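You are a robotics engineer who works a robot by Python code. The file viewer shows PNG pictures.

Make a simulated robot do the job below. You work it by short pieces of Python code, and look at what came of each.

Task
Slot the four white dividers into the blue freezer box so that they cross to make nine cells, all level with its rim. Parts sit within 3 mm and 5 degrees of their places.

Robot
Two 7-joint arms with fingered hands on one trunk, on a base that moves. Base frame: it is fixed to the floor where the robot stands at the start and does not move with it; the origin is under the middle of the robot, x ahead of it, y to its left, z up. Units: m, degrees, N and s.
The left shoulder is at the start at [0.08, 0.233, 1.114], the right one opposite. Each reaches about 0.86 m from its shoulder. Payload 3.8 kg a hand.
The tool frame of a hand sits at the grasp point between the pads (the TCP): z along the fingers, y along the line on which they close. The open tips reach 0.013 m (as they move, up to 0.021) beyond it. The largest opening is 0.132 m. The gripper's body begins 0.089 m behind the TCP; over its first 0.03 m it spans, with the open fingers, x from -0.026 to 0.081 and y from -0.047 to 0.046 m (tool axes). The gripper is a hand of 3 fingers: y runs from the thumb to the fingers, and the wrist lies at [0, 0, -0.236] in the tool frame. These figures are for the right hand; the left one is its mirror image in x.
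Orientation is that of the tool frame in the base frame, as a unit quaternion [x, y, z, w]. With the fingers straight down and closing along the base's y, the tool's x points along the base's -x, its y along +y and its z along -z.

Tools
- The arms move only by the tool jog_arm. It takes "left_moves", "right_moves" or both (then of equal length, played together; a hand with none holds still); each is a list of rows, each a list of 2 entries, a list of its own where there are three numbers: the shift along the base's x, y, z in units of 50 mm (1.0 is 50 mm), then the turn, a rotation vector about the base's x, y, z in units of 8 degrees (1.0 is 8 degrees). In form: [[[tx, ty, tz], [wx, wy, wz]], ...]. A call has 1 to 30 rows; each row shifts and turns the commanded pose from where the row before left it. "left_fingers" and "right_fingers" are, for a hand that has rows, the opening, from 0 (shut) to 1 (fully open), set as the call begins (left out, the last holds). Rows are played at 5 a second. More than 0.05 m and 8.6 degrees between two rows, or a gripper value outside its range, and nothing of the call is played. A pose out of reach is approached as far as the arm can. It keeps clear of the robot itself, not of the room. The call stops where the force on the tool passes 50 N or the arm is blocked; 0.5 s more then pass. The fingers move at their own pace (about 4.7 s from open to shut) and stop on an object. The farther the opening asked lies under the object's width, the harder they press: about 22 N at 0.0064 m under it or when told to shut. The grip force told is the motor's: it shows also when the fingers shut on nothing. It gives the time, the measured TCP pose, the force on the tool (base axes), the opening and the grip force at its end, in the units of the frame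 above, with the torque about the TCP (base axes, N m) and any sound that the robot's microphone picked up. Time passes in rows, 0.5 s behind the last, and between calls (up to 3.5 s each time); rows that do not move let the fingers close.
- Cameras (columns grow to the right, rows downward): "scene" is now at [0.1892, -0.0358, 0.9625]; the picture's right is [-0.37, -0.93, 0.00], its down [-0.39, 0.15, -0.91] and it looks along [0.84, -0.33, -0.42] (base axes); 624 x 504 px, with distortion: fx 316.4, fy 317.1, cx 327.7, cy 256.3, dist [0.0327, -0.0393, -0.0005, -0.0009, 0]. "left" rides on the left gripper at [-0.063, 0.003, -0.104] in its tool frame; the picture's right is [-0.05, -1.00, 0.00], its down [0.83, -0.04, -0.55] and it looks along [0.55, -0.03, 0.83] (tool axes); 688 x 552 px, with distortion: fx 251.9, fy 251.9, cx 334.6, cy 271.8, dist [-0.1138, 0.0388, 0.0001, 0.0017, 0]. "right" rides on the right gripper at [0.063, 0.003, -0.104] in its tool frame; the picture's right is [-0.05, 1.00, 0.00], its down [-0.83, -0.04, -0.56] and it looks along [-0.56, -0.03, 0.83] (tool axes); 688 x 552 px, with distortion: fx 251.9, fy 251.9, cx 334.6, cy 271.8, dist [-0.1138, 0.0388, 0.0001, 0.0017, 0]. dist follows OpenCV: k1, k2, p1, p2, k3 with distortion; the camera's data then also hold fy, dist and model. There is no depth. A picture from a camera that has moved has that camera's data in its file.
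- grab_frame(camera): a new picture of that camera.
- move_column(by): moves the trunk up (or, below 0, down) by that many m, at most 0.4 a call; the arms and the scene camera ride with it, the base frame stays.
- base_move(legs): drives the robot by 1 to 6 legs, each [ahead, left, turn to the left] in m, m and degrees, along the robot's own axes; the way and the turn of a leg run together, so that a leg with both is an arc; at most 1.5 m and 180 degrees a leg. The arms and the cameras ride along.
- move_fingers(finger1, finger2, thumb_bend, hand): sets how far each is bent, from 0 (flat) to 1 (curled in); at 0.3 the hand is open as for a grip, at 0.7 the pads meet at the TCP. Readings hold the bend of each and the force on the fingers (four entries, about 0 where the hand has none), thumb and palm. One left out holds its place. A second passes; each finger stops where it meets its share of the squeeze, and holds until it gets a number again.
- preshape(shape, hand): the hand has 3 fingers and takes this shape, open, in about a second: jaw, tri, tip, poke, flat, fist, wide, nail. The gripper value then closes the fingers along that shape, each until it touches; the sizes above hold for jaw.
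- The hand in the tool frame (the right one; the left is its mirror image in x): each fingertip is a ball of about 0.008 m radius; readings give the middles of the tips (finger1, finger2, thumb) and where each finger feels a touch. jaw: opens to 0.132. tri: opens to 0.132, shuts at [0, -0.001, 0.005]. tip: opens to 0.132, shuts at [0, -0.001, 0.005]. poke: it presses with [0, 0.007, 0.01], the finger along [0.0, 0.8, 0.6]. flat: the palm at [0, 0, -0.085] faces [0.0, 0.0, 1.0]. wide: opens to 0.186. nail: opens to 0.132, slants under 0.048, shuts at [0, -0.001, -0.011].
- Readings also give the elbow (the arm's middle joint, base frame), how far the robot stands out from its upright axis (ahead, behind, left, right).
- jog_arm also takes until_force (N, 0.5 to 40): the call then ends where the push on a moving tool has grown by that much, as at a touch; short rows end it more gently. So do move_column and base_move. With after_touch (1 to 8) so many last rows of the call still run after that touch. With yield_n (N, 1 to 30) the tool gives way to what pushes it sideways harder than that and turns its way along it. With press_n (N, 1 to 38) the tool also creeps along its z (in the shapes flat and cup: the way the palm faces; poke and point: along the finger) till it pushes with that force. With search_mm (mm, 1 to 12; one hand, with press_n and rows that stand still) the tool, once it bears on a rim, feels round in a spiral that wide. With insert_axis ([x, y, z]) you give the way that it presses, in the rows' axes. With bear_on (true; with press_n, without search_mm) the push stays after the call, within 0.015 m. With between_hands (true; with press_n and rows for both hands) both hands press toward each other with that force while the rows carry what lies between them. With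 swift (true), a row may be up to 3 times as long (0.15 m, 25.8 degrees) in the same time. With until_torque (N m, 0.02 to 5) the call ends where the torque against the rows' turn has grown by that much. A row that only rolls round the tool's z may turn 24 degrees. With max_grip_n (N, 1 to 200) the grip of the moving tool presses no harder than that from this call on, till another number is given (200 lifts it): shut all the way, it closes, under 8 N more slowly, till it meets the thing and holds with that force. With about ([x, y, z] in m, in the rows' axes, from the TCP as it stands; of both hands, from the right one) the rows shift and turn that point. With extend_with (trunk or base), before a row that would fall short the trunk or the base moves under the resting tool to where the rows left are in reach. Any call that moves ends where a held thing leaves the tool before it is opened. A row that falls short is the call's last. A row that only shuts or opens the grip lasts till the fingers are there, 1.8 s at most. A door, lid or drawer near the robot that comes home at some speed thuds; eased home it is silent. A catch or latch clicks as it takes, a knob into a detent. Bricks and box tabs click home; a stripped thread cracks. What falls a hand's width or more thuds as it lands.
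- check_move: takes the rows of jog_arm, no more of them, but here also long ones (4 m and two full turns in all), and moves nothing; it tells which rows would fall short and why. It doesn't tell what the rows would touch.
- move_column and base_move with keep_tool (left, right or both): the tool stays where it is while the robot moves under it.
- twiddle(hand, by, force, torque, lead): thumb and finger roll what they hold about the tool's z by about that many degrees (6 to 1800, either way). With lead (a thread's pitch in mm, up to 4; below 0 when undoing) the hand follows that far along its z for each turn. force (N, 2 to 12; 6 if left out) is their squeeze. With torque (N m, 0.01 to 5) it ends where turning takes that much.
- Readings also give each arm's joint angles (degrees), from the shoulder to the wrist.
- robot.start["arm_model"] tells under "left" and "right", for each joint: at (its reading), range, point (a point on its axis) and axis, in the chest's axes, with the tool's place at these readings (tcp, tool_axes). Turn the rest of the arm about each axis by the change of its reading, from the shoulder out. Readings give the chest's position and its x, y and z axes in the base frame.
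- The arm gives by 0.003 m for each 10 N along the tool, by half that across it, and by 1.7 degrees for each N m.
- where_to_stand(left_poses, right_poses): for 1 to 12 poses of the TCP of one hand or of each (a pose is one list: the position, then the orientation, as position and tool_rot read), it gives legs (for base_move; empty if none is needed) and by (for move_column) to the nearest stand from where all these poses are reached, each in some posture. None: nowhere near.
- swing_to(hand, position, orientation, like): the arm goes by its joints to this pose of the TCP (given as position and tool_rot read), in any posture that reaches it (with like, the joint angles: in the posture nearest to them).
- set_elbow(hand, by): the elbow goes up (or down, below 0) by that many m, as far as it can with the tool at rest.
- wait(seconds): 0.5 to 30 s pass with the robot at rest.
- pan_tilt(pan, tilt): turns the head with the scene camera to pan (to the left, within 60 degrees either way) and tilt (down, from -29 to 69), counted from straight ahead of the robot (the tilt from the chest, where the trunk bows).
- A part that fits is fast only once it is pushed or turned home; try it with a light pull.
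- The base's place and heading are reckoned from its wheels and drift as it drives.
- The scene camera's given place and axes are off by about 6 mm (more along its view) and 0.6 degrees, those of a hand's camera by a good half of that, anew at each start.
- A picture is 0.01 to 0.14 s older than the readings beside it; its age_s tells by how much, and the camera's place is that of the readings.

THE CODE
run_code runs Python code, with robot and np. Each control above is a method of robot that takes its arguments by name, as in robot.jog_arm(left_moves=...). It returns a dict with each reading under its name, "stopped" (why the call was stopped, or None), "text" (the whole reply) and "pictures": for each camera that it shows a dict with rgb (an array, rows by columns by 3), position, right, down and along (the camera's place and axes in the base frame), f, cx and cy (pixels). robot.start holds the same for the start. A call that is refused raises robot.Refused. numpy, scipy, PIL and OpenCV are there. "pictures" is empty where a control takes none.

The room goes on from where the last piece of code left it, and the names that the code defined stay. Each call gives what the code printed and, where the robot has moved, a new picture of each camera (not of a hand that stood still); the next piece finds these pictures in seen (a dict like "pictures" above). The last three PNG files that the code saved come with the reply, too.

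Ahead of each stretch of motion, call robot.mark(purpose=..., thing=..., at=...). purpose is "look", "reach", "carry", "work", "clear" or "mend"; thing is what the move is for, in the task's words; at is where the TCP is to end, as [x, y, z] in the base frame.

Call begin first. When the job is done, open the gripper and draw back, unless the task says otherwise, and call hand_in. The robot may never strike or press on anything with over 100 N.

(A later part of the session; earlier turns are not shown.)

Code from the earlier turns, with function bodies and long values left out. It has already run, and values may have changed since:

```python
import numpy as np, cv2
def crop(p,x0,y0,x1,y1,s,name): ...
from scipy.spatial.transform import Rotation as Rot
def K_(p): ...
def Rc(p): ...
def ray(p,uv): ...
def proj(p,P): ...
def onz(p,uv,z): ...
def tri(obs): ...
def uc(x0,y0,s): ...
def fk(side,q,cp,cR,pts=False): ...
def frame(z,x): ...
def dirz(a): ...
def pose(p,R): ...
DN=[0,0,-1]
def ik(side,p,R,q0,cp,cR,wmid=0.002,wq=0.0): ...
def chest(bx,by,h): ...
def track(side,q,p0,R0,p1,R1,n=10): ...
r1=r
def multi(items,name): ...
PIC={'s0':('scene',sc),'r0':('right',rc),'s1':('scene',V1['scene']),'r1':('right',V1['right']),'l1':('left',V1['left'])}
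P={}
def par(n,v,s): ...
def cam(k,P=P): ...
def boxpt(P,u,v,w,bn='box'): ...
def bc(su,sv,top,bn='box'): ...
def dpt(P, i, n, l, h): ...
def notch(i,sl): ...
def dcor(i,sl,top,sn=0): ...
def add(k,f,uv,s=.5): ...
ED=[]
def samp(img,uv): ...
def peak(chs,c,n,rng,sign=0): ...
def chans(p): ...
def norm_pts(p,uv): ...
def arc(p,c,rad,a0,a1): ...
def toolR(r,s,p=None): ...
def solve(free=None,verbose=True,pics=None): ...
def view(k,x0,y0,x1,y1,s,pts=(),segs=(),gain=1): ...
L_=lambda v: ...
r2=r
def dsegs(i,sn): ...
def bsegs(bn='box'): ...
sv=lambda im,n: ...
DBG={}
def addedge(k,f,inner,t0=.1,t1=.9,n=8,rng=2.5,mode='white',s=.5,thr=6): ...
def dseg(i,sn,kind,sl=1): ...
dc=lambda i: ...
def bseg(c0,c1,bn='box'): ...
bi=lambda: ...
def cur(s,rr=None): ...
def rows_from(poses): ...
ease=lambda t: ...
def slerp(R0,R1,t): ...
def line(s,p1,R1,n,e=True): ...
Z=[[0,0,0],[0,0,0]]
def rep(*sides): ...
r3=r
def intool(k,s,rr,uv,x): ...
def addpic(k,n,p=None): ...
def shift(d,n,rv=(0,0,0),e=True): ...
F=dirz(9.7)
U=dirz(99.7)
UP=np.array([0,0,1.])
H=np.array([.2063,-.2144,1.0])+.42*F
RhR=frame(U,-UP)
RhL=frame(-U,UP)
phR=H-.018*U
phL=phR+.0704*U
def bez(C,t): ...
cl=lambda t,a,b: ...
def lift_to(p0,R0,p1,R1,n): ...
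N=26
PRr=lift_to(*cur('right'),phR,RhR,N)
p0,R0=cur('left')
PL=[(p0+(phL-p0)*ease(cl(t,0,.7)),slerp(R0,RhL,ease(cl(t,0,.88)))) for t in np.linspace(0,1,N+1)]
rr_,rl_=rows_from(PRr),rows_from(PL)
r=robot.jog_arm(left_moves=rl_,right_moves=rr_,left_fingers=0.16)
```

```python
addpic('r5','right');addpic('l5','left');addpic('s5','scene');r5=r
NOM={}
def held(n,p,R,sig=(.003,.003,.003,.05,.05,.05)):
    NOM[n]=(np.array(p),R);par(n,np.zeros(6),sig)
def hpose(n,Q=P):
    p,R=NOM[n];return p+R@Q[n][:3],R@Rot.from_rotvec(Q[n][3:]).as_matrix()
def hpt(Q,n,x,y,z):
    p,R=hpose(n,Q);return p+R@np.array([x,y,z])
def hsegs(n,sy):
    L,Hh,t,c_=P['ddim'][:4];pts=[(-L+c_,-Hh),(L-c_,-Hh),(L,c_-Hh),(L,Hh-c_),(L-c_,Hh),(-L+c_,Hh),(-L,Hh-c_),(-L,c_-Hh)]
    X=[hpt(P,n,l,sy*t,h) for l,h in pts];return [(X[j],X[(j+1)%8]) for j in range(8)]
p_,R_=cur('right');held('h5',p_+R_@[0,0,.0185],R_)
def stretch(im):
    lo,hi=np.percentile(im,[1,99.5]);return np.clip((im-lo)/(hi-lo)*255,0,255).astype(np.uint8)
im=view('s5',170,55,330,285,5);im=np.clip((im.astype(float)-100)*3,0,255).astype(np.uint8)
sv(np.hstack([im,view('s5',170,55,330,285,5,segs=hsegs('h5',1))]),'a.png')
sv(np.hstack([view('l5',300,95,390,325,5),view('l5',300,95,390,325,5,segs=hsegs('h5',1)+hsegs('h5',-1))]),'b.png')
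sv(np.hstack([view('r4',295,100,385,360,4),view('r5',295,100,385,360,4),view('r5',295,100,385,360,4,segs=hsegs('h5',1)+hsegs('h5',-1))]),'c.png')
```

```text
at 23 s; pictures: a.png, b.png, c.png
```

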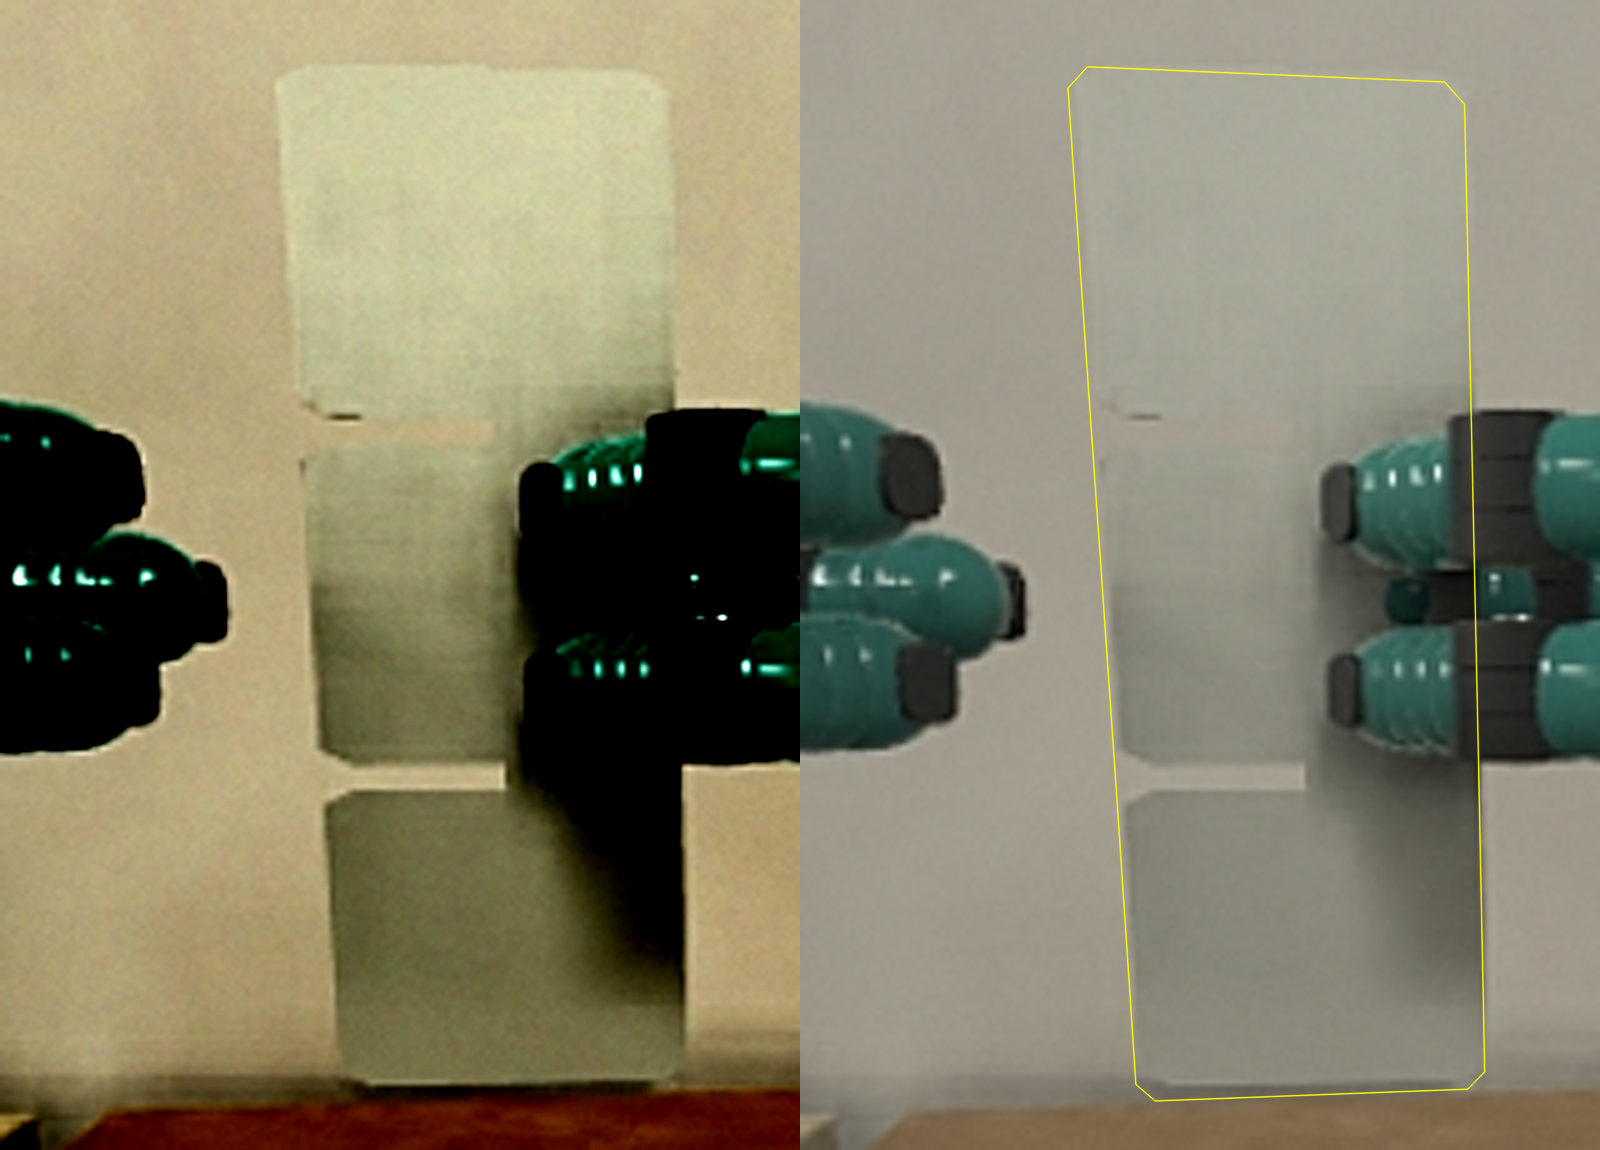

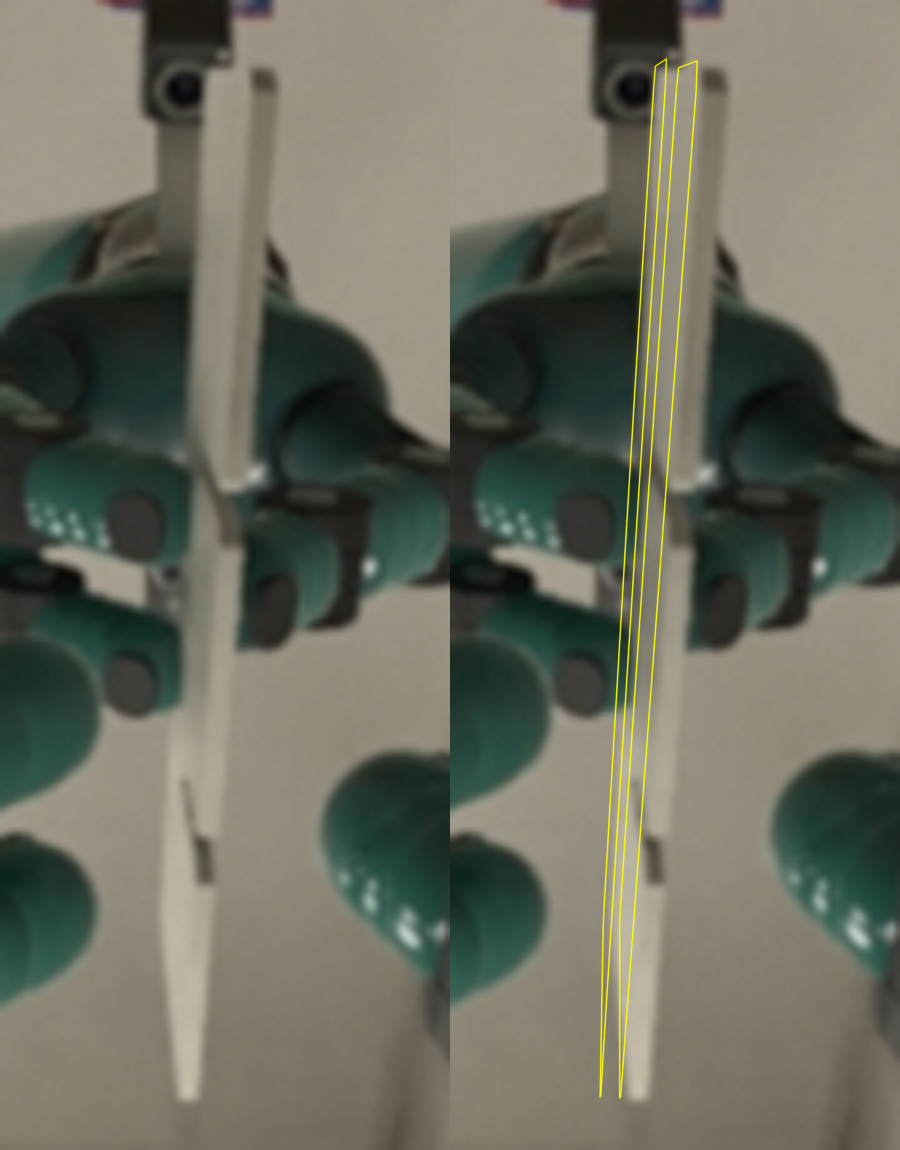

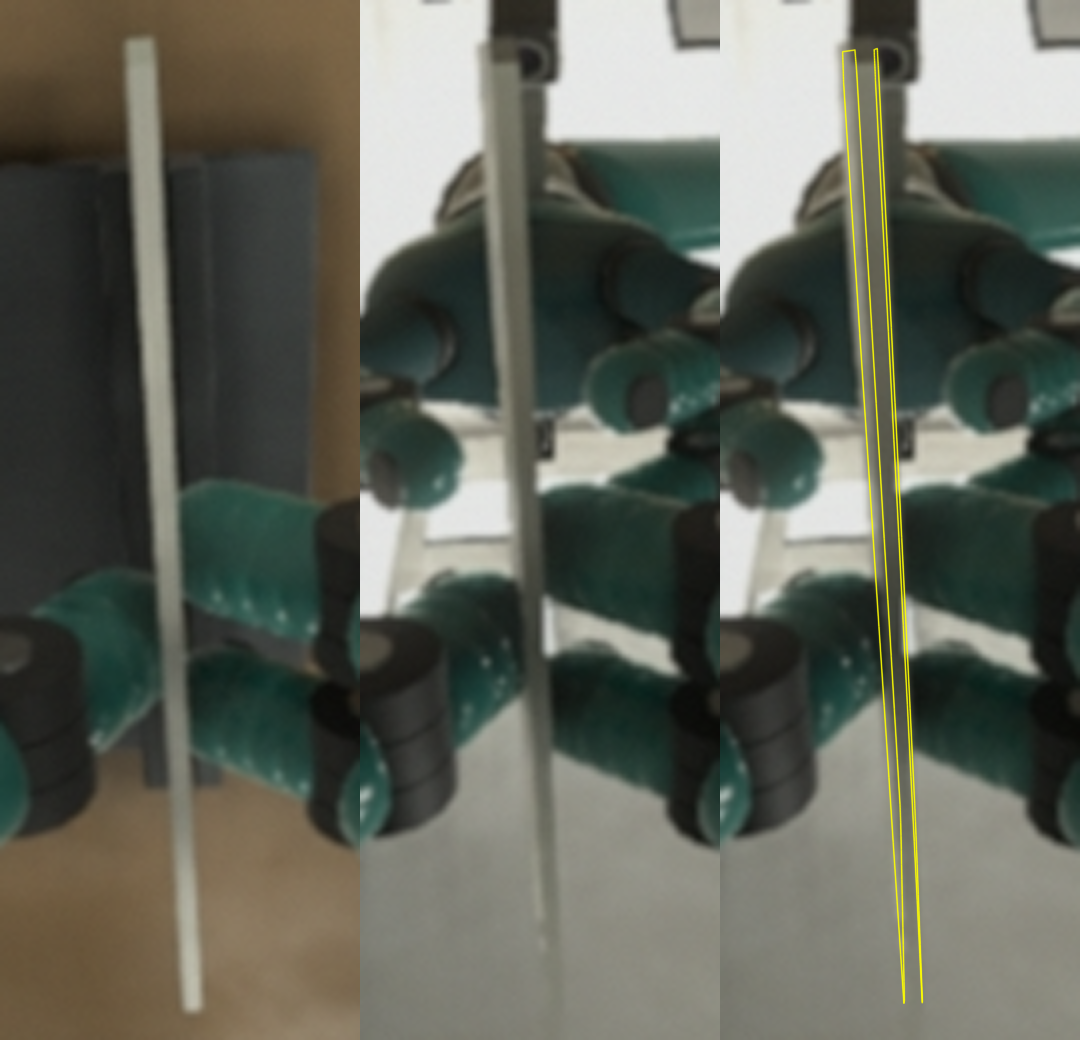

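```python
def hp(n,sx,sy,sz,cx=0,cz=0): return lambda Q:hpt(Q,n,sx*(Q['ddim'][0]-cx*Q['ddim'][3]),sy*Q['ddim'][2],sz*(Q['ddim'][1]-cz*Q['ddim'][3]))
def hnotch(n,sx,sy): return lambda Q:hpt(Q,n,sx*Q['bdim'][3],sy*Q['ddim'][2],0)
def hseg(n,a_,b_): return lambda Q:(hp(n,*a_)(Q),hp(n,*b_)(Q))
def manedge(k,f,uv,s=.5): ED.append((k,f,norm_pts(PIC[k][1],uv),s));DBG.setdefault(k,[]).extend(uv)
n='h5';a=uc(170,55,5)
add('s5',hnotch(n,-1,1),a(495,430));add('s5',hnotch(n,1,0),a(506,776))
manedge('s5',hseg(n,(-1,1,1),(1,1,1)),[a(279,120),a(294,340),a(313,640),a(328,860),a(338,1020)])
manedge('s5',hseg(n,(-1,1,-1),(1,1,-1)),[a(669,120),a(675,380),a(681,800),a(684,1000)])
manedge('s5',hseg(n,(-1,1,-1),(-1,1,1)),[a(350,66),a(600,72)])
manedge('s5',hseg(n,(1,1,-1),(1,1,1)),[a(400,1085),a(600,1080)])
a=uc(300,95,5)
for f,uv in [(hp(n,1,1,1,1),(251,91)),(hp(n,1,-1,1,1),(277,91)),(hp(n,-1,1,1,1),(178,1100)),(hp(n,-1,-1,1,1),(199,1100)),(hp(n,1,1,-1,0,1),(205,68))]: add('l5',f,a(*uv))
a=uc(295,100,4)
for f,uv in [(hp(n,1,-1,-1,1),(130,63)),(hp(n,1,1,-1,1),(160,63)),(hp(n,1,-1,1,0,1),(118,44))]: add('r5',f,a(*uv))
manedge('r5',hseg(n,(-1,1,-1),(1,1,-1)),[a(170,300),a(181,550),a(190,720)])
solve();print({k:(P[k]*1e3).round(1) for k in P if k.startswith('n_') and '5' in k})
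CT={}
def caltool(s,ks):
    o=[]
    for k,rr in ks:
        p,R=cur(s,rr);C=cam(k);o.append(np.r_[R.T@(C['position']-p),Rot.from_matrix(R.T@Rc(C)).as_rotvec()])
    print(np.array(o));m=np.mean(o,0);CT[s]=(m[:3],Rot.from_rotvec(m[3:]).as_matrix())
caltool('right',[('r1',r1),('r2',r2),('r3',r3),('r5',r5)]);caltool('left',[('l1',r1),('l5',r5)])
def vtool(k):
    s=PIC[k][0];C=cam(k);R=Rc(C)@CT[s][1].T;return C['position']-R@CT[s][0],R
def rel(k,n):
    p,R=vtool(k);ph,Rh=hpose(n);return R.T@(ph-p),R.T@Rh
for k in ['r5','l5']:
    t_,M=rel(k,'h5');print(k,vtool(k)[0],t_,Rot.from_matrix(M if k[0]=='r' else M@np.diag([-1,1,-1])).as_rotvec(degrees=True))
```

```text
scene [-2.  -2.8  5.  -3.9  0.9  6.4] +- [0.5 0.4 0.4 1.1 1.5 1.1]
left [-4.2 -2.  -0.  -0.7  3.1  2.1] +- [0.4 0.5 0.4 2.4 1.9 1.8]
right [-1.6  0.9 -3.7  0.3 -4.3  2.4] +- [0.4 0.4 0.4 1.1 1.3 1.5]
odo [ 0.1  1.  -0.7] +- [1.1 2.2 3.2]
box [ 676.1 -111.3  260.6] +- [0.4 0.3 1.6]
zt [801.9] +- [0.4]
bdim [67.7 51.4  2.5 22.1] +- [0.1 0.2 1.  0.1]
ddim [64.4 23.9  1.4  2.   5.7] +- [0.1 0.1 0.  0.2 0.3]
d1 [ 643.2 -369.5  150.    11.6] +- [0.3 0.3 2.  6. ]
d2 [ 687.6 -363.   148.5    9.4] +- [0.3 0.3 2.3 6.6]
d3 [ 732.1 -356.3  148.1    2. ] +- [0.4 0.3 2.1 6.7]
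d4 [ 776.3 -349.5  146.9    7.8] +- [0.4 0.4 2.7 7.8]
rad [7.3 7.7 8.4] +- [0.2 0.2 0.2]
h5 [-0.5 -1.5 -0.5 61.8 -3.9  7.2] +- [0.3 0.4 0.4 4.9 2.3 2.5]
{'s0p': 0.25, 'r0p': 0.51, 'l1p': 0.34, 's1p': 0.3, 'r1p': 0.32, 'r2p': 0.34, 'r3p': 0.46, 's5p': 0.59, 'l5p': 0.26, 'r5p': 0.26, 'r2e': 0.17, 's1e': 0.2, 'r1e': 0.22, 'l1e': 0.13, 'r3e': 0.15, 's5e': 0.19, 'r5e': 0.27, 'l1t': 0.37, 'r1t': 0.26, 's1t': 0.23}
{'n_r5': array([-0.1,  0.6,  0.4, -1.4, -0.5, -0.1]), 'n_l5': array([-0.2,  0. ,  0.1, -0.1, -0.4,  0.4]), 'n_s5': array([-0. ,  0.2,  0. , -0.3, -0. , -0. ])}
[[ 0.0649  0.0025 -0.1065 -0.4525 -0.4789  1.5747]
 [ 0.0649  0.001  -0.1061 -0.4532 -0.4807  1.5726]
 [ 0.0646  0.0019 -0.1063 -0.4496 -0.4797  1.5765]
 [ 0.0635  0.0022 -0.1071 -0.4494 -0.4808  1.5742]]
[[-0.0646  0.0074 -0.1028 -0.4496  0.4792 -1.5693]
 [-0.0637  0.0061 -0.1023 -0.4511  0.4787 -1.5705]]
r5 [ 0.6237 -0.1627  0.9976] [ 0.0004 -0.0016  0.0186] [ 3.448  -0.2583  0.4063]
l5 [ 0.6126 -0.0908  0.9987] [-0.0012 -0.0004  0.0541] [-3.547   0.0633 -0.1152]
at 23 s; pictures: none, as the robot has not moved
```

```python
Rx=lambda d:Rot.from_euler('x',d,degrees=True).as_matrix()
def delta(k,p1,R1):
    p0,R0=vtool(k);return p1-p0,Rot.from_matrix(R1@R0.T).as_rotvec(degrees=True)
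ph,Rh=hpose('h5');RL=Rh@np.diag([-1,1,-1])@Rx(-2.5);pL=hpt(P,'h5',0,0,.013)-RL@[0,.0003,.004]
d,rv=delta('l5',pL,RL);print(d,rv)
robot.mark(purpose="reach",thing="first white divider, by its notched edge",at=L_(pL))
r=robot.jog_arm(left_moves=shift(d,7,rv));rep('left')
assert r['stopped'] is None and max(r['left_finger forces'])<1
r=robot.jog_arm(left_moves=[Z,Z],left_fingers=0.0);rep('left','right')
```

```text
[ 0.0082 -0.0363 -0.0014] [-0.083   0.1295 -6.0465]
t 25.3 stopped None ["left joints allow a turn about the tool's z of: [210.0, -240.0]"]
left ('position', [0.621, -0.1266, 0.9978]) ('tool_rot', [0.516, -0.483, 0.516, 0.483]) ('force', [0.3, 0.4, 0.2]) ('torque', [0.02, 0.01, -0.02]) ('width', 0.022) ('grip_force', 0.1) ('finger forces', [0.0, 0.0, 0.0, 0.0, 0.0, 0.1]) ('fingertips', [[-0.0118, 0.0191, 0.0053], [0.0124, 0.0189, 0.005], [0.0, -0.0208, 0.0047]]) ('joint angles', [67.3, 69.4, -50.4, 114.4, -12.4, 38.0, -3.7])
{"left joints allow a turn about the tool's z of": [210.0, -240.0]}
t 27.1 stopped None ["left joints allow a turn about the tool's z of: [210.0, -240.0]"]
left ('position', [0.6211, -0.1271, 0.9978]) ('tool_rot', [0.517, -0.483, 0.515, 0.483]) ('force', [0.1, -1.5, 0.3]) ('torque', [0.01, -0.03, -0.03]) ('width', 0.0) ('grip_force', 22.2) ('finger forces', [9.9, 9.7, 0.0, 0.1, 19.6, 0.1]) ('fingertips', [[-0.0121, 0.0074, 0.0049], [0.0119, 0.0069, 0.0044], [0.0001, -0.0061, 0.0037]]) ('joint angles', [67.4, 69.3, -50.5, 114.4, -12.5, 37.9, -3.7])
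{'left_mean force': [0.07, -0.26, -0.07], 'left_touch': [[-0.0109, 0.0016, 0.004], [0.0123, 0.0011, 0.0036], [-0.0002, -0.0008, 0.0039]], "left joints allow a turn about the tool's z of": [210.0, -240.0]}
right ('position', [0.6239, -0.1612, 0.9986]) ('tool_rot', [0.543, -0.454, -0.539, -0.457]) ('force', [1.3, 1.2, -0.1]) ('torque', [0.03, -0.03, 0.04]) ('width', 0.0003) ('grip_force', 22.0) ('finger forces', [10.2, 9.7, 0.0, 0.1, 19.7, 0.1]) ('fingertips', [[0.0122, 0.0065, 0.005], [-0.012, 0.0076, 0.0042], [0.0003, -0.0061, 0.0033]]) ('joint angles', [73.2, 75.5, -61.0, 120.4, 4.4, 28.9, -19.9])
{'right_mean force': [-0.12, 0.19, -0.34], 'right_touch': [[0.0116, 0.0006, 0.0039], [-0.011, 0.0007, 0.0047], [-0.0007, -0.0006, 0.003]]}
at 27 s; pictures: scene, right, left
```

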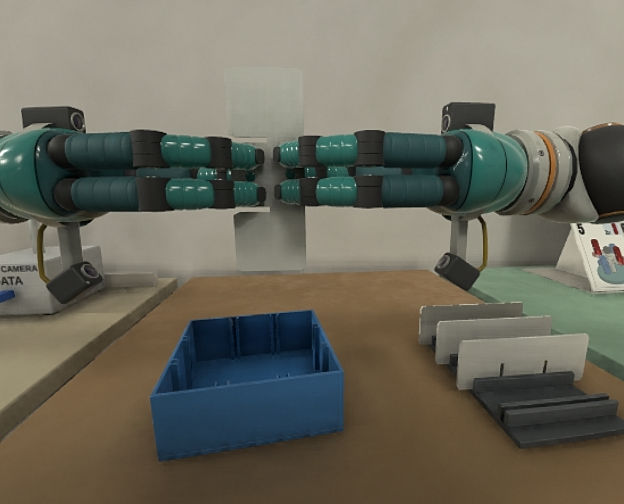

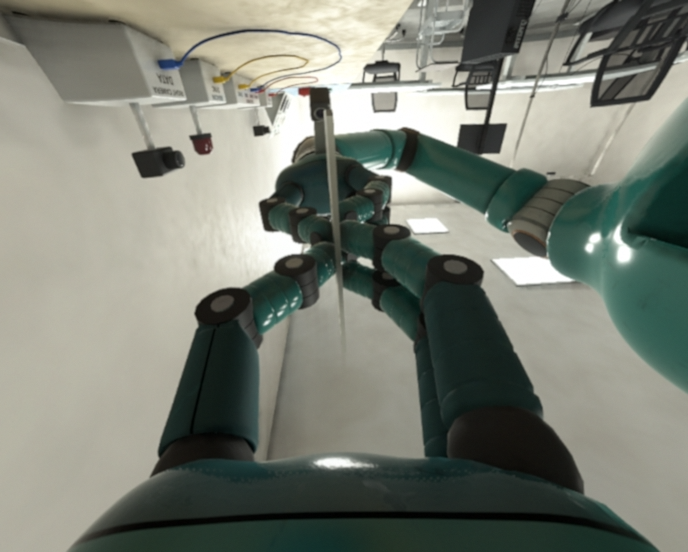

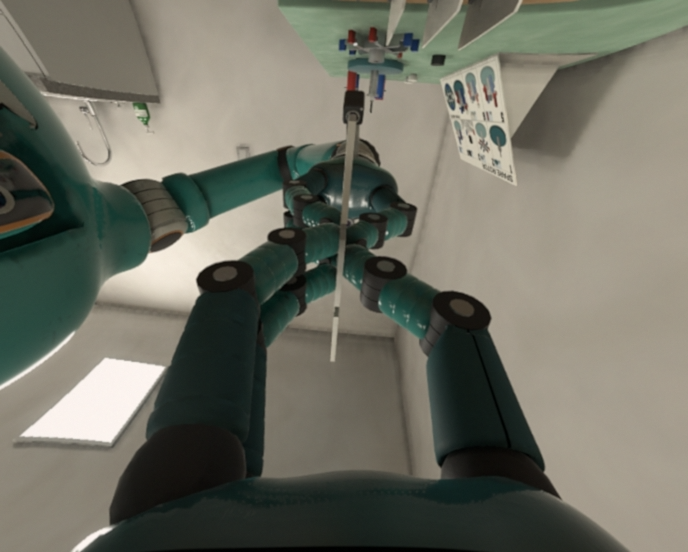

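```python
addpic('r6','right');addpic('l6','left');addpic('s6','scene');r6=r
def lowest(path,s,holding):
    sg=1 if s=='right' else -1
    pts=[(sg*.088,-.12),(sg*.088,-.09),(.02,.013),(-.02,.013)]+([(.065,.043),(-.065,.043)] if holding else [])
    return np.round([min((p+R@[x,0,z])[2] for x,z in pts) for p,R in path],3)
def back_to_rack(i,n,z=.880):
    p0,R0=cur('right');p1=np.array([P['d%d'%i][0]-.0003,P['d%d'%i][1],z]);R1=frame(DN,dirz(np.degrees(P['d%d'%i][2])-90))
    return [(bez([p0,p0-.12*U,p1+[0,0,.10],p1],ease(t)),slerp(R0,R1,ease(cl(t,.13,.92)))) for t in np.linspace(0,1,n+1)]
def left_to_box(v,n,tilt,gap=.010,bn='box'):
    p0,R0=cur('left');Rd=frame(DN,dirz(np.degrees(P[bn][2])+180));R1=Rd@Rx(-tilt)
    p1=boxpt(P,0,v,P['bdim'][1]+gap+.037,bn)-R1@[0,.0003,.004];o=[]
    for t in np.linspace(0,1,n+1):
        p=p0+(p1-p0)*np.array([ease(cl(t,.2,.9))]*2+[ease(cl(t,.45,1))]);w=cl(t,.15,.92);w=.5*w+.5*ease(w);o.append((p,slerp(R0,R1,w)))
    return o
PRr=back_to_rack(2,28);PL=left_to_box(-.0221,28,3.0);rr_,rl_=rows_from(PRr),rows_from(PL)
print(max(np.linalg.norm(x[1]) for x in rr_+rl_),lowest(PRr,'right',0),lowest(PL,'left',1))
c_=robot.check_move(left_moves=rl_,right_moves=rr_)['text'];print(c_)
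assert c_.startswith('every') and lowest(PL,'left',1).min()>.860 and lowest(PRr,'right',0).min()>.864
robot.mark(purpose="clear",thing="first white divider, now in the left hand",at=L_(PRr[-1][0]))
r=robot.jog_arm(right_moves=[Z],right_fingers=0.16);rep('right')
assert r['right_width']>.015 and r['left_finger forces'][4]>10
robot.mark(purpose="carry",thing="first white divider, notches up, to the blue freezer box",at=L_(PL[-1][0]))
r=robot.jog_arm(left_moves=rl_,right_moves=rr_);rep('left','right')
```

```text
0.8349165323585801 [0.911 0.911 0.911 0.911 0.911 0.912 0.914 0.918 0.923 0.93  0.937 0.944 0.953 0.958 0.953 0.948 0.942 0.935 0.928 0.92  0.913 0.905 0.897 0.889 0.882 0.876
 0.871 0.868 0.867] [0.91  0.91  0.91  0.91  0.91  0.913 0.917 0.922 0.927 0.925 0.924 0.923 0.922 0.922 0.921 0.918 0.915 0.91  0.905 0.899 0.894 0.888 0.883 0.877 0.873 0.869
 0.866 0.863 0.861]
every row is in reach
left fingertips at the last pose, as now bent (base frame): [[0.69, -0.124, 0.899], [0.667, -0.13, 0.899], [0.682, -0.139, 0.901]]
right fingertips at the last pose, as now bent (base frame): [[0.683, -0.376, 0.876], [0.679, -0.353, 0.877], [0.694, -0.363, 0.878]]
t 28.3 stopped None ["right joints allow a turn about the tool's z of: [240.0, -210.0]"]
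right ('position', [0.6241, -0.1615, 0.9986]) ('tool_rot', [0.542, -0.454, -0.539, -0.457]) ('force', [0.1, -0.8, -0.3]) ('torque', [0.04, 0.02, 0.0]) ('width', 0.0208) ('grip_force', 0.1) ('finger forces', [0.1, 0.1, 0.0, 0.0, 0.0, 0.1]) ('fingertips', [[0.0121, 0.0174, 0.0053], [-0.0121, 0.0178, 0.0048], [0.0009, -0.0191, 0.0039]]) ('joint angles', [73.2, 75.5, -60.9, 120.4, 4.5, 28.9, -20.0])
{'right_mean force': [0.09, 0.34, 0.01], "right joints allow a turn about the tool's z of": [240.0, -210.0]}
t 34.3 stopped None ["left joints allow a turn about the tool's z of: [160.0, -210.0]", "right joints allow a turn about the tool's z of: [110.0, -230.0]"]
left ('position', [0.6808, -0.1346, 0.9026]) ('tool_rot', [-0.129, 0.991, 0.027, -0.003]) ('force', [0.1, -0.1, 0.7]) ('torque', [-0.02, -0.03, 0.0]) ('width', 0.0) ('grip_force', 22.1) ('finger forces', [9.8, 10.0, 0.0, 0.1, 19.8, 0.0]) ('fingertips', [[-0.0121, 0.0074, 0.0049], [0.0119, 0.0069, 0.0044], [0.0001, -0.0061, 0.0037]]) ('joint angles', [121.5, 38.7, -84.8, 92.0, -78.9, 85.5, -6.3])
{'left_touch': [[-0.0106, 0.0017, 0.0041], [0.0124, 0.0019, 0.0044], [0.0004, -0.0009, 0.003]], "left joints allow a turn about the tool's z of": [160.0, -210.0]}
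right ('position', [0.6867, -0.3633, 0.8803]) ('tool_rot', [0.757, -0.653, 0.001, 0.002]) ('force', [0.9, -0.4, -0.3]) ('torque', [0.03, 0.03, 0.02]) ('width', 0.0209) ('grip_force', 0.1) ('finger forces', [0.0, 0.1, 0.0, 0.1, 0.0, 0.0]) ('fingertips', [[0.0121, 0.0174, 0.0053], [-0.0121, 0.0178, 0.0048], [-0.0002, -0.0196, 0.0034]]) ('joint angles', [111.4, 78.7, -86.0, 118.0, -82.4, 78.9, 64.0])
{"right joints allow a turn about the tool's z of": [110.0, -230.0]}
at 34 s; pictures: scene, right, left
```

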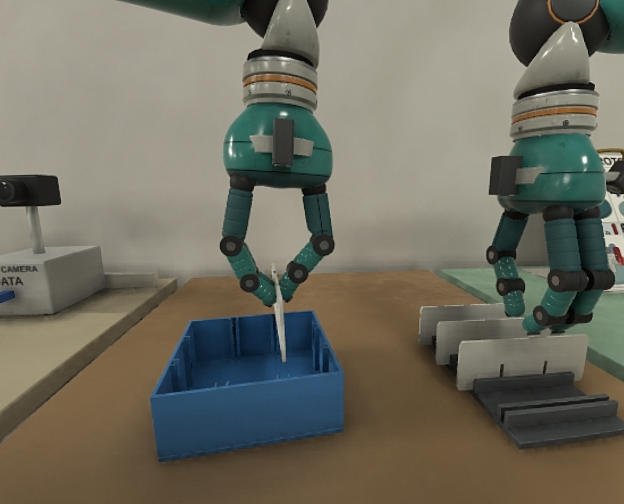

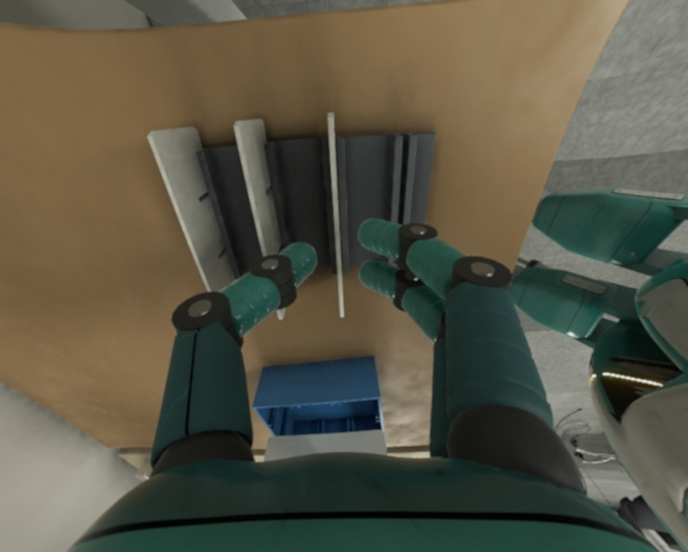

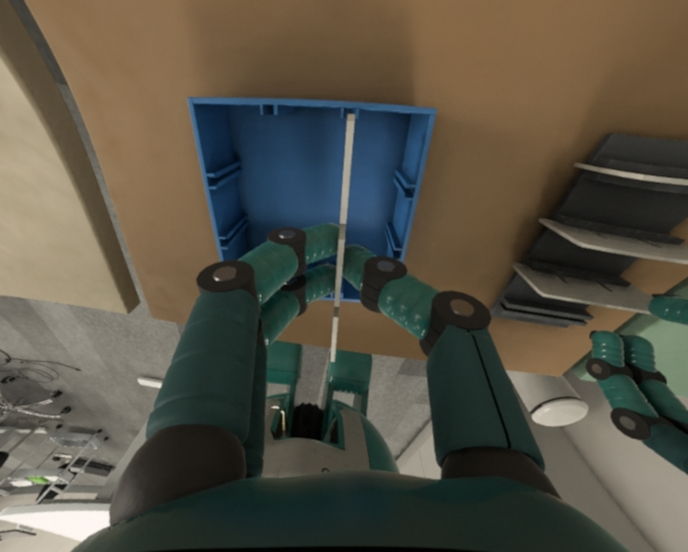

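```python
addpic('r7','right');addpic('l7','left');addpic('s7','scene');r7=r
p_,R_=cur('left');Rd=R_@Rx(3);held('h7',p_+R_@[0,.0003,.004]+Rd@[0,0,.013],Rd)
sg=hsegs('h7',1)+hsegs('h7',-1)+bsegs()
sv(np.hstack([view('l7',300,90,400,370,5),view('l7',300,90,400,370,5,segs=sg)]),'a.png')
sv(np.hstack([view('s7',240,255,330,395,8),view('s7',240,255,330,395,8,segs=sg)]),'b.png')
sv(np.vstack([view('r7',245,350,400,465,6),view('r7',245,350,400,465,6,segs=sg)]),'c.png')
```

```text
at 34 s; pictures: a.png, b.png, c.png
```

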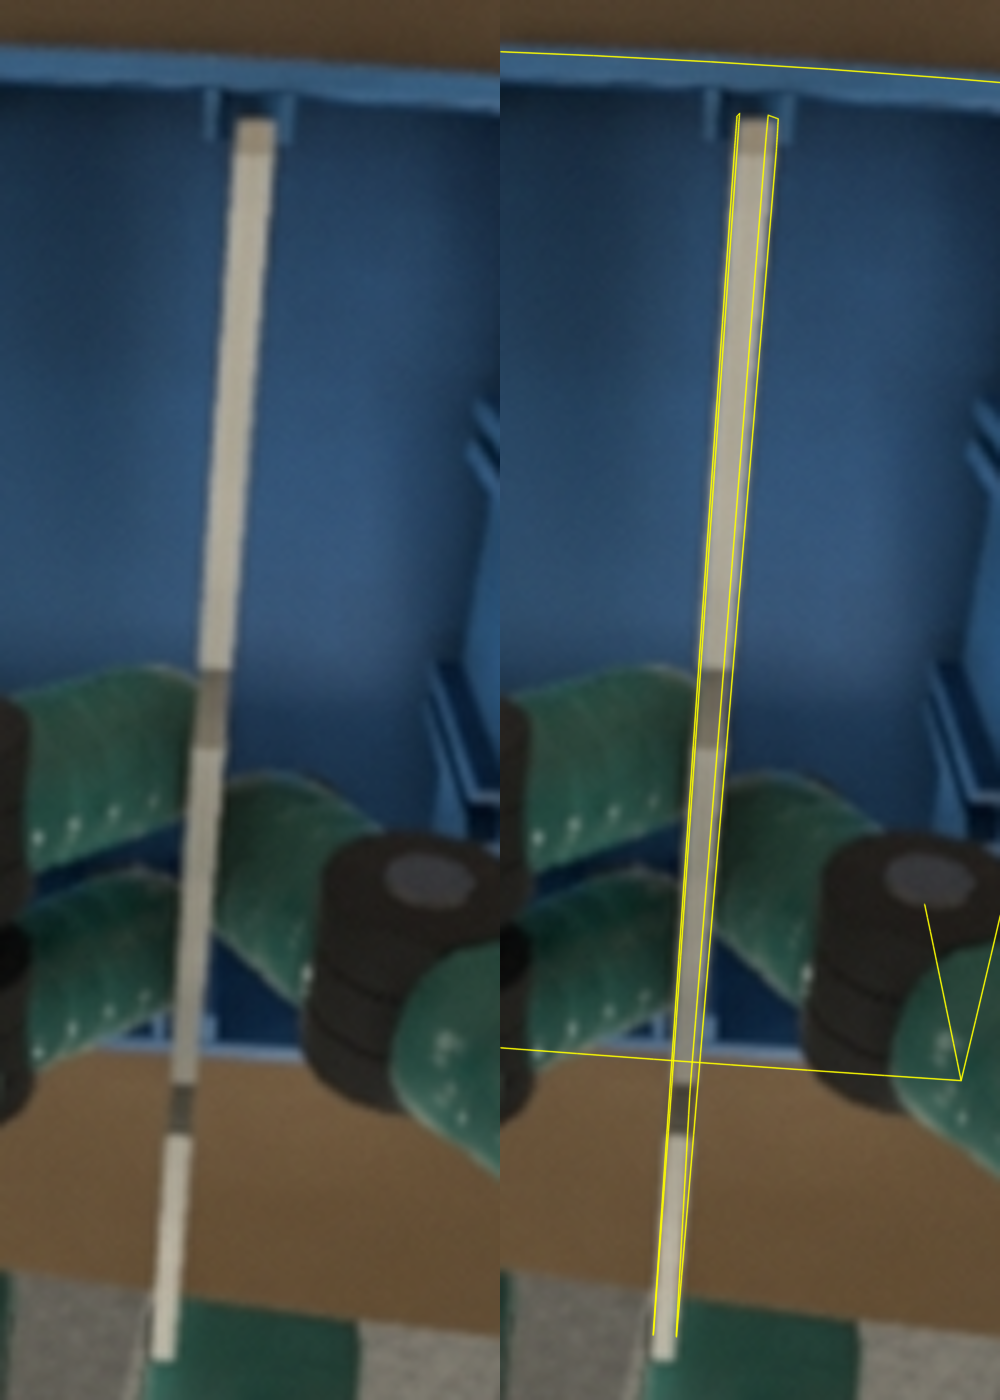

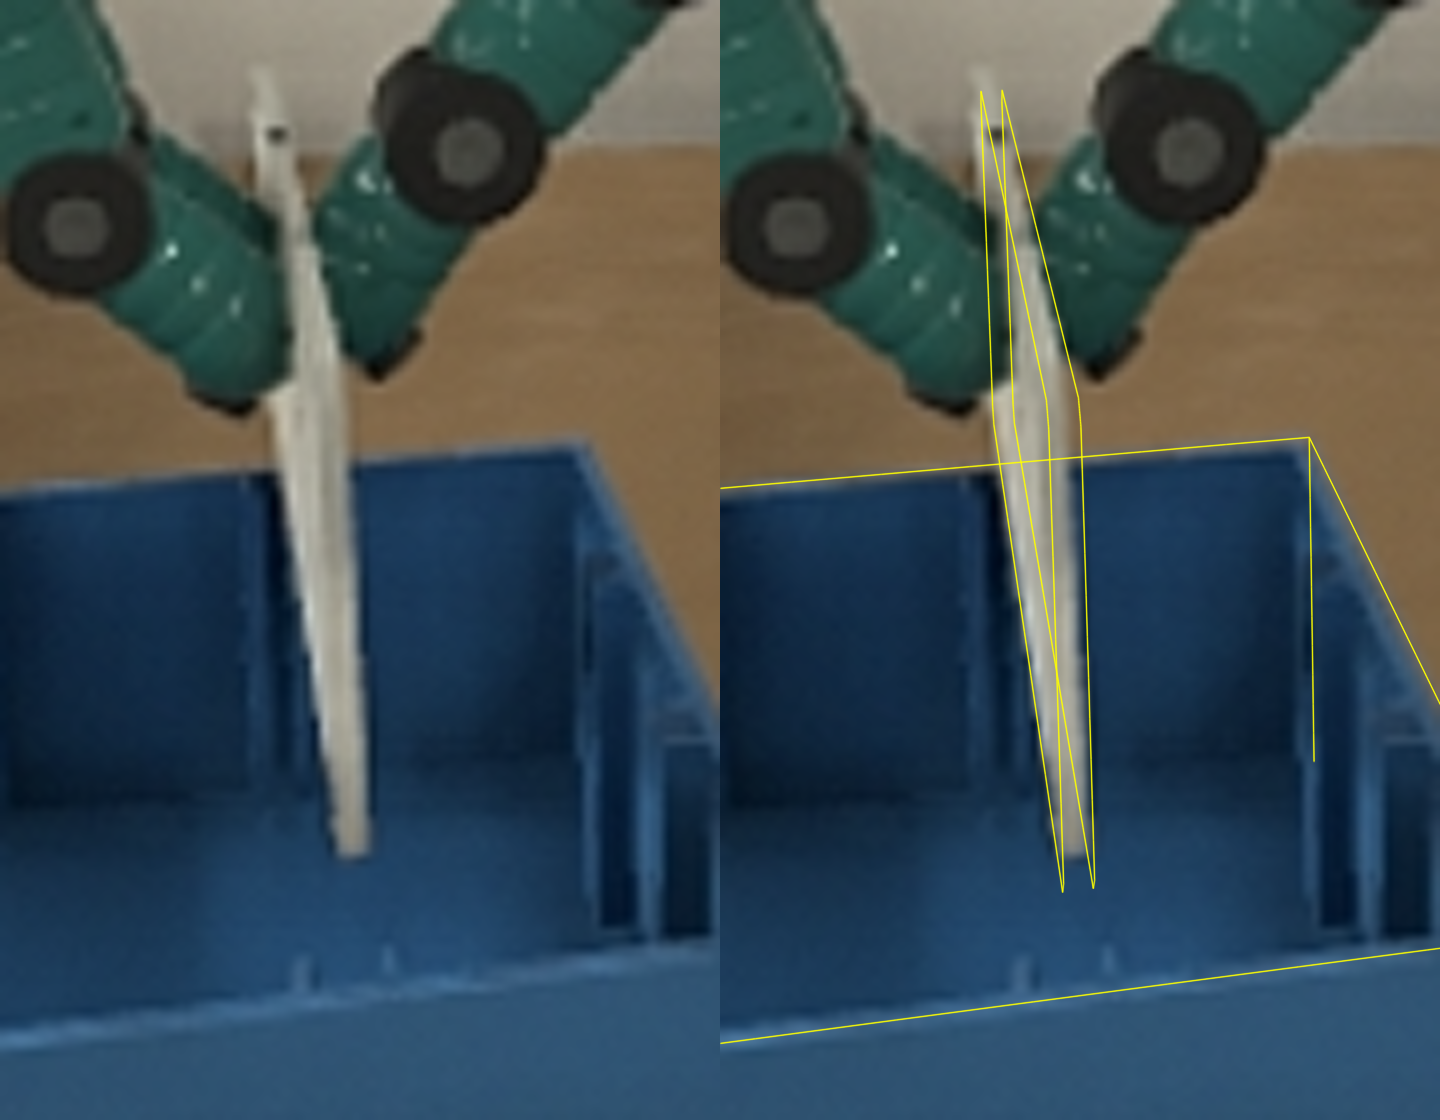

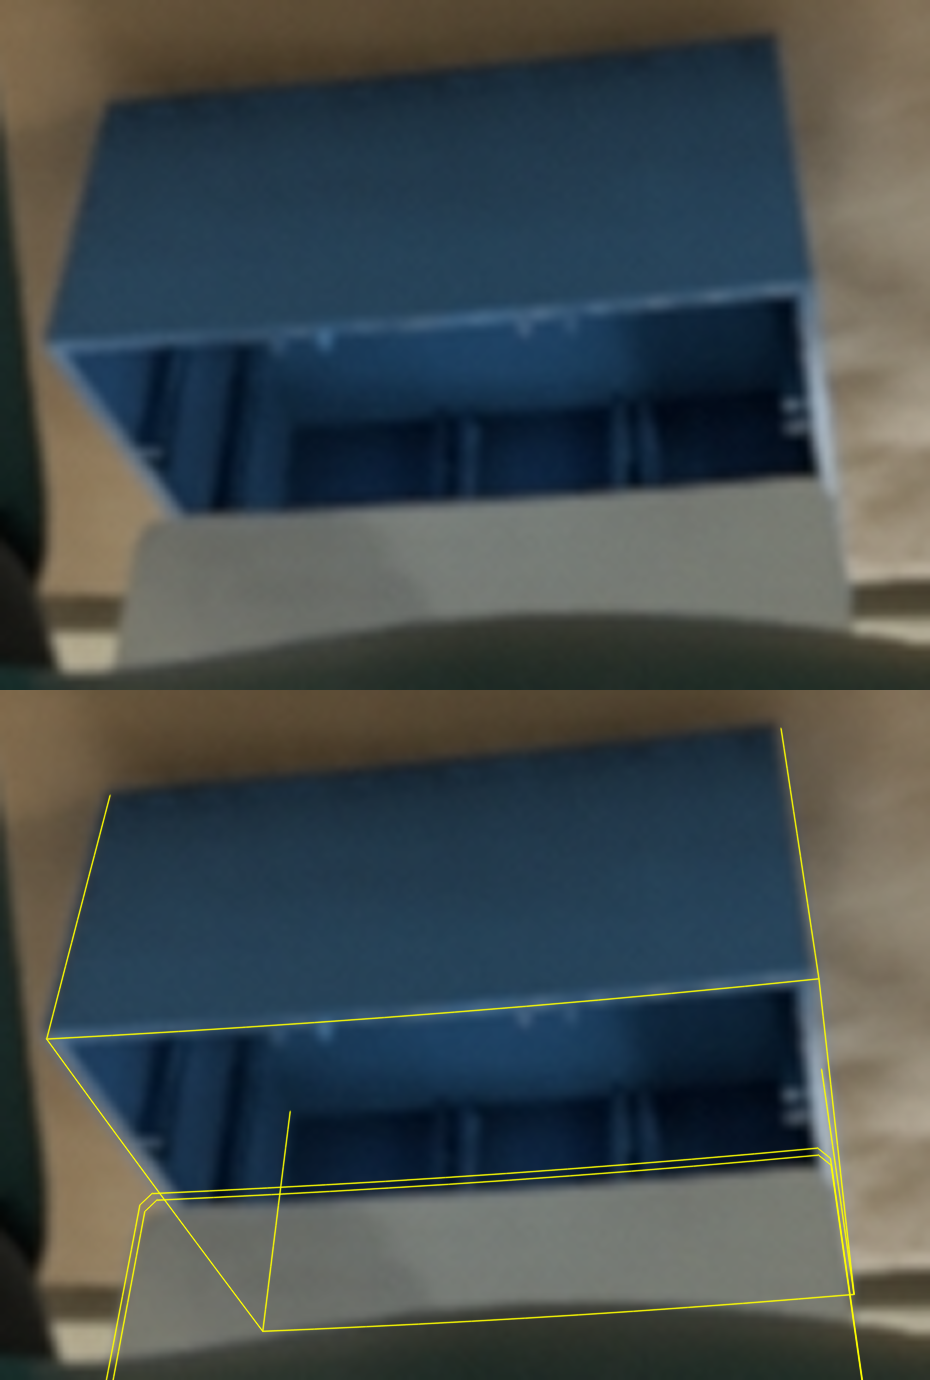

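```python
par('rib',[.004,.005],[.001,.002])
def ribpt(axis,sw,sg_,sr,bn='box'):
    def f(Q):
        a_=sw*(Q['bdim'][0]-Q['bdim'][2]-Q['rib'][1]);b_=sg_*Q['bdim'][3]+sr*Q['rib'][0]
        return boxpt(Q,*((a_,b_) if axis=='u' else (b_,a_)),Q['bdim'][1],bn)
    return f
def inseg(c0,c1,bn='box'): return lambda Q:tuple(boxpt(Q,c[0]*(Q['bdim'][0]-Q['bdim'][2]),c[1]*(Q['bdim'][0]-Q['bdim'][2]),Q['bdim'][1],bn) for c in (c0,c1))
n='h7';a=uc(300,90,5)
for f,uv in [(hp(n,-1,1,-1,0,1),(238,119)),(hp(n,-1,-1,-1,0,1),(277,121)),(hp(n,-1,1,-1,1),(235,153)),(hp(n,-1,-1,-1,1),(275,155)),(hp(n,1,1,-1,1),(152,1360)),(hp(n,1,-1,-1,1),(175,1361)),
  (ribpt('u',1,-1,1),(211,140)),(ribpt('u',1,-1,-1),(286,144)),(ribpt('u',-1,-1,1),(159,1013)),(ribpt('u',-1,-1,-1),(209,1016))]: add('l7',f,a(*uv),.4)
def box_left(k,bn='box'):
    addedge(k,bseg((1,1,1),(1,-1,1),bn),bi(),mode='blue',n=12,rng=3.5)
    addedge(k,bseg((1,1,1),(-1,1,1),bn),bi(),mode='blue',t1=.6,rng=3.5);addedge(k,bseg((1,-1,1),(-1,-1,1),bn),bi(),mode='blue',t1=.6,rng=3.5)
box_left('l7')
addedge('l7',bseg((-1,1,1),(-1,-1,1)),bi(),mode='blue',t0=.71,t1=.79,n=4);addedge('l7',bseg((-1,1,1),(-1,-1,1)),bi(),mode='blue',t0=.55,t1=.63,n=4)
addedge('l7',inseg((1,1),(1,-1)),boxpt(P,.1,0,.05),t0=.38,t1=.6,n=6,rng=3.5)
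a=uc(240,255,8)
for f,uv in [(hp(n,1,1,1,1),(338,857)),(hp(n,1,-1,1,1),(371,855)),(hp(n,-1,0,-1,1),(263,66)),(ribpt('u',-1,-1,1),(301,957)),(ribpt('u',-1,-1,-1),(389,946))]: add('s7',f,a(*uv),.4)
addedge('s7',hseg(n,(-1,1,1),(1,1,1)),hpt(P,n,0,-.02,0),t0=.3,t1=.85);addedge('s7',hseg(n,(1,-1,-1),(1,-1,1)),hpt(P,n,0,.02,0),t0=.2)
def box_scene(k,bn='box',far=(.05,.5)):
    for c0,c1 in [((1,-1,1),(-1,-1,1)),((-1,1,1),(1,1,1)),((-1,-1,1),(-1,-1,0)),((-1,1,1),(-1,1,0)),((-1,1,0),(-1,-1,0))]: addedge(k,bseg(c0,c1,bn),bi(),mode='blue')
    if far: addedge(k,bseg((1,1,1),(1,-1,1),bn),bi(),mode='blue',t0=far[0],t1=far[1],n=5)
box_scene('s7')
def box_right_side(k,bn='box'):
    for c0,c1,t0,t1 in [((1,-1,1),(1,1,1),.05,.45),((1,-1,1),(1,-1,0),.1,.9),((1,-1,0),(-1,-1,0),.1,.9),((-1,-1,1),(-1,-1,0),.1,.9)]: addedge(k,bseg(c0,c1,bn),bi(),mode='blue',t0=t0,t1=t1,n=6)
box_right_side('r7')
addedge('r7',hseg(n,(-1,-1,1),(1,-1,1)),hpt(P,n,0,0,-.02),t0=.12,rng=4.5)
a=uc(245,350,6);manedge('r7',hseg(n,(-1,-1,-1),(-1,-1,1)),[a(138,550),a(124,615)]);manedge('r7',hseg(n,(1,-1,-1),(1,-1,1)),[a(842,540),a(850,600)])
addedge('r7',dseg(2,1,'top'),dpt(P,2,-.02,0,.05),rng=3.5);addedge('r7',dseg(2,-1,'top'),dpt(P,2,.02,0,.05),rng=3.5)
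for i in (3,4): addedge('r7',dseg(i,1,'top'),dc(i),t1=.45,rng=3.5,n=5);addedge('r7',dseg(i,-1,'end',-1),dc(i),rng=4,n=5,t0=.2,t1=.8)
solve();print({k:(P[k]*1e3).round(1) for k in P if k.startswith('n_') and '7' in k})
def inbox(X,bn='box'):
    x,y,a_=P[bn];return (Rot.from_euler('z',-a_).as_matrix()@(X-[x,y,P['zt'][0]+P['bdim'][1]])*1e3).round(1)
def report(n,k,bn='box'):
    for sx in (-1,1): print('end',sx,'top',inbox(hp(n,sx,0,-1)(P),bn),'bottom',inbox(hp(n,sx,0,1)(P),bn))
    t_,M=rel(k,n);print('in tool',t_,Rot.from_matrix(M).as_rotvec(degrees=True),'tool',vtool(k)[0])
report('h7','l7')
sg=hsegs('h7',1)+hsegs('h7',-1)+bsegs()
sv(view('l7',180,85,445,370,4,DBG['l7'],segs=sg),'a.png');sv(view('s7',240,255,330,395,8,DBG['s7'],segs=sg),'b.png')
```

```text
scene [-2.  -2.8  5.  -4.1  1.1  6.2] +- [0.4 0.4 0.3 1.  1.3 1. ]
left [-4.5 -1.6 -0.2  0.5  2.4  2.1] +- [0.4 0.4 0.3 1.8 1.6 1.5]
right [-1.6  0.9 -3.8  0.1 -4.6  2.7] +- [0.3 0.4 0.3 1.  1.2 1.4]
odo [-0.3  1.1 -0.5] +- [1.  2.1 3.2]
box [ 676.3 -111.2  260.6] +- [0.3 0.2 1.3]
zt [801.6] +- [0.3]
bdim [67.7 51.5  3.2 22.1] +- [0.1 0.1 0.1 0.1]
ddim [64.5 24.   1.4  2.   5.8] +- [0.1 0.1 0.  0.1 0.2]
d1 [ 643.3 -369.7  149.5   11. ] +- [0.3 0.3 1.9 5.9]
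d2 [ 687.8 -363.1  148.5    7.9] +- [0.3 0.3 1.8 6. ]
d3 [ 732.2 -356.4  147.8    1.4] +- [0.3 0.3 2.  6.6]
d4 [ 776.5 -349.7  146.5    7.1] +- [0.4 0.3 2.5 7.7]
rad [7.3 7.7 8.4] +- [0.2 0.2 0.2]
h5 [-0.5 -1.5 -0.5 62.  -3.8  7.1] +- [0.3 0.4 0.3 4.8 2.3 2.4]
h7 [ 0.7  0.4 -3.6 15.1  7.6  0.4] +- [0.3 0.2 0.3 4.7 3.1 1.8]
rib [4.  4.8] +- [0.1 0.2]
{'s0p': 0.25, 'r0p': 0.56, 'l1p': 0.35, 's1p': 0.3, 'r1p': 0.31, 'r2p': 0.35, 'r3p': 0.45, 's5p': 0.59, 'l5p': 0.26, 'r5p': 0.25, 'l7p': 0.18, 's7p': 0.2, 'r2e': 0.18, 's1e': 0.2, 'r1e': 0.22, 'l1e': 0.14, 'r3e': 0.16, 's5e': 0.2, 'r5e': 0.25, 'l7e': 0.18, 's7e': 0.15, 'r7e': 0.14, 'l1t': 0.37, 'r1t': 0.26, 's1t': 0.24}
{'n_r7': array([ 0.1,  0.1, -0.1, -1.3,  1.5, -0. ]), 'n_l7': array([-0.4,  0.3, -0.3, -0.3, -1.2, -0.4]), 'n_s7': array([ 0.1, -0.1,  0.1,  0.2,  0.2,  0. ])}
end -1 top [ 62.2 -22.6  59.7] bottom [ 61.9 -23.2  11.8]
end 1 top [-66.7 -22.3  60.5] bottom [-67.  -23.   12.6]
in tool [ 0.0011 -0.0004  0.0157] [3.8612 0.3727 0.1087] tool [ 0.6811 -0.134   0.905 ]
at 34 s; pictures: a.png, b.png
```

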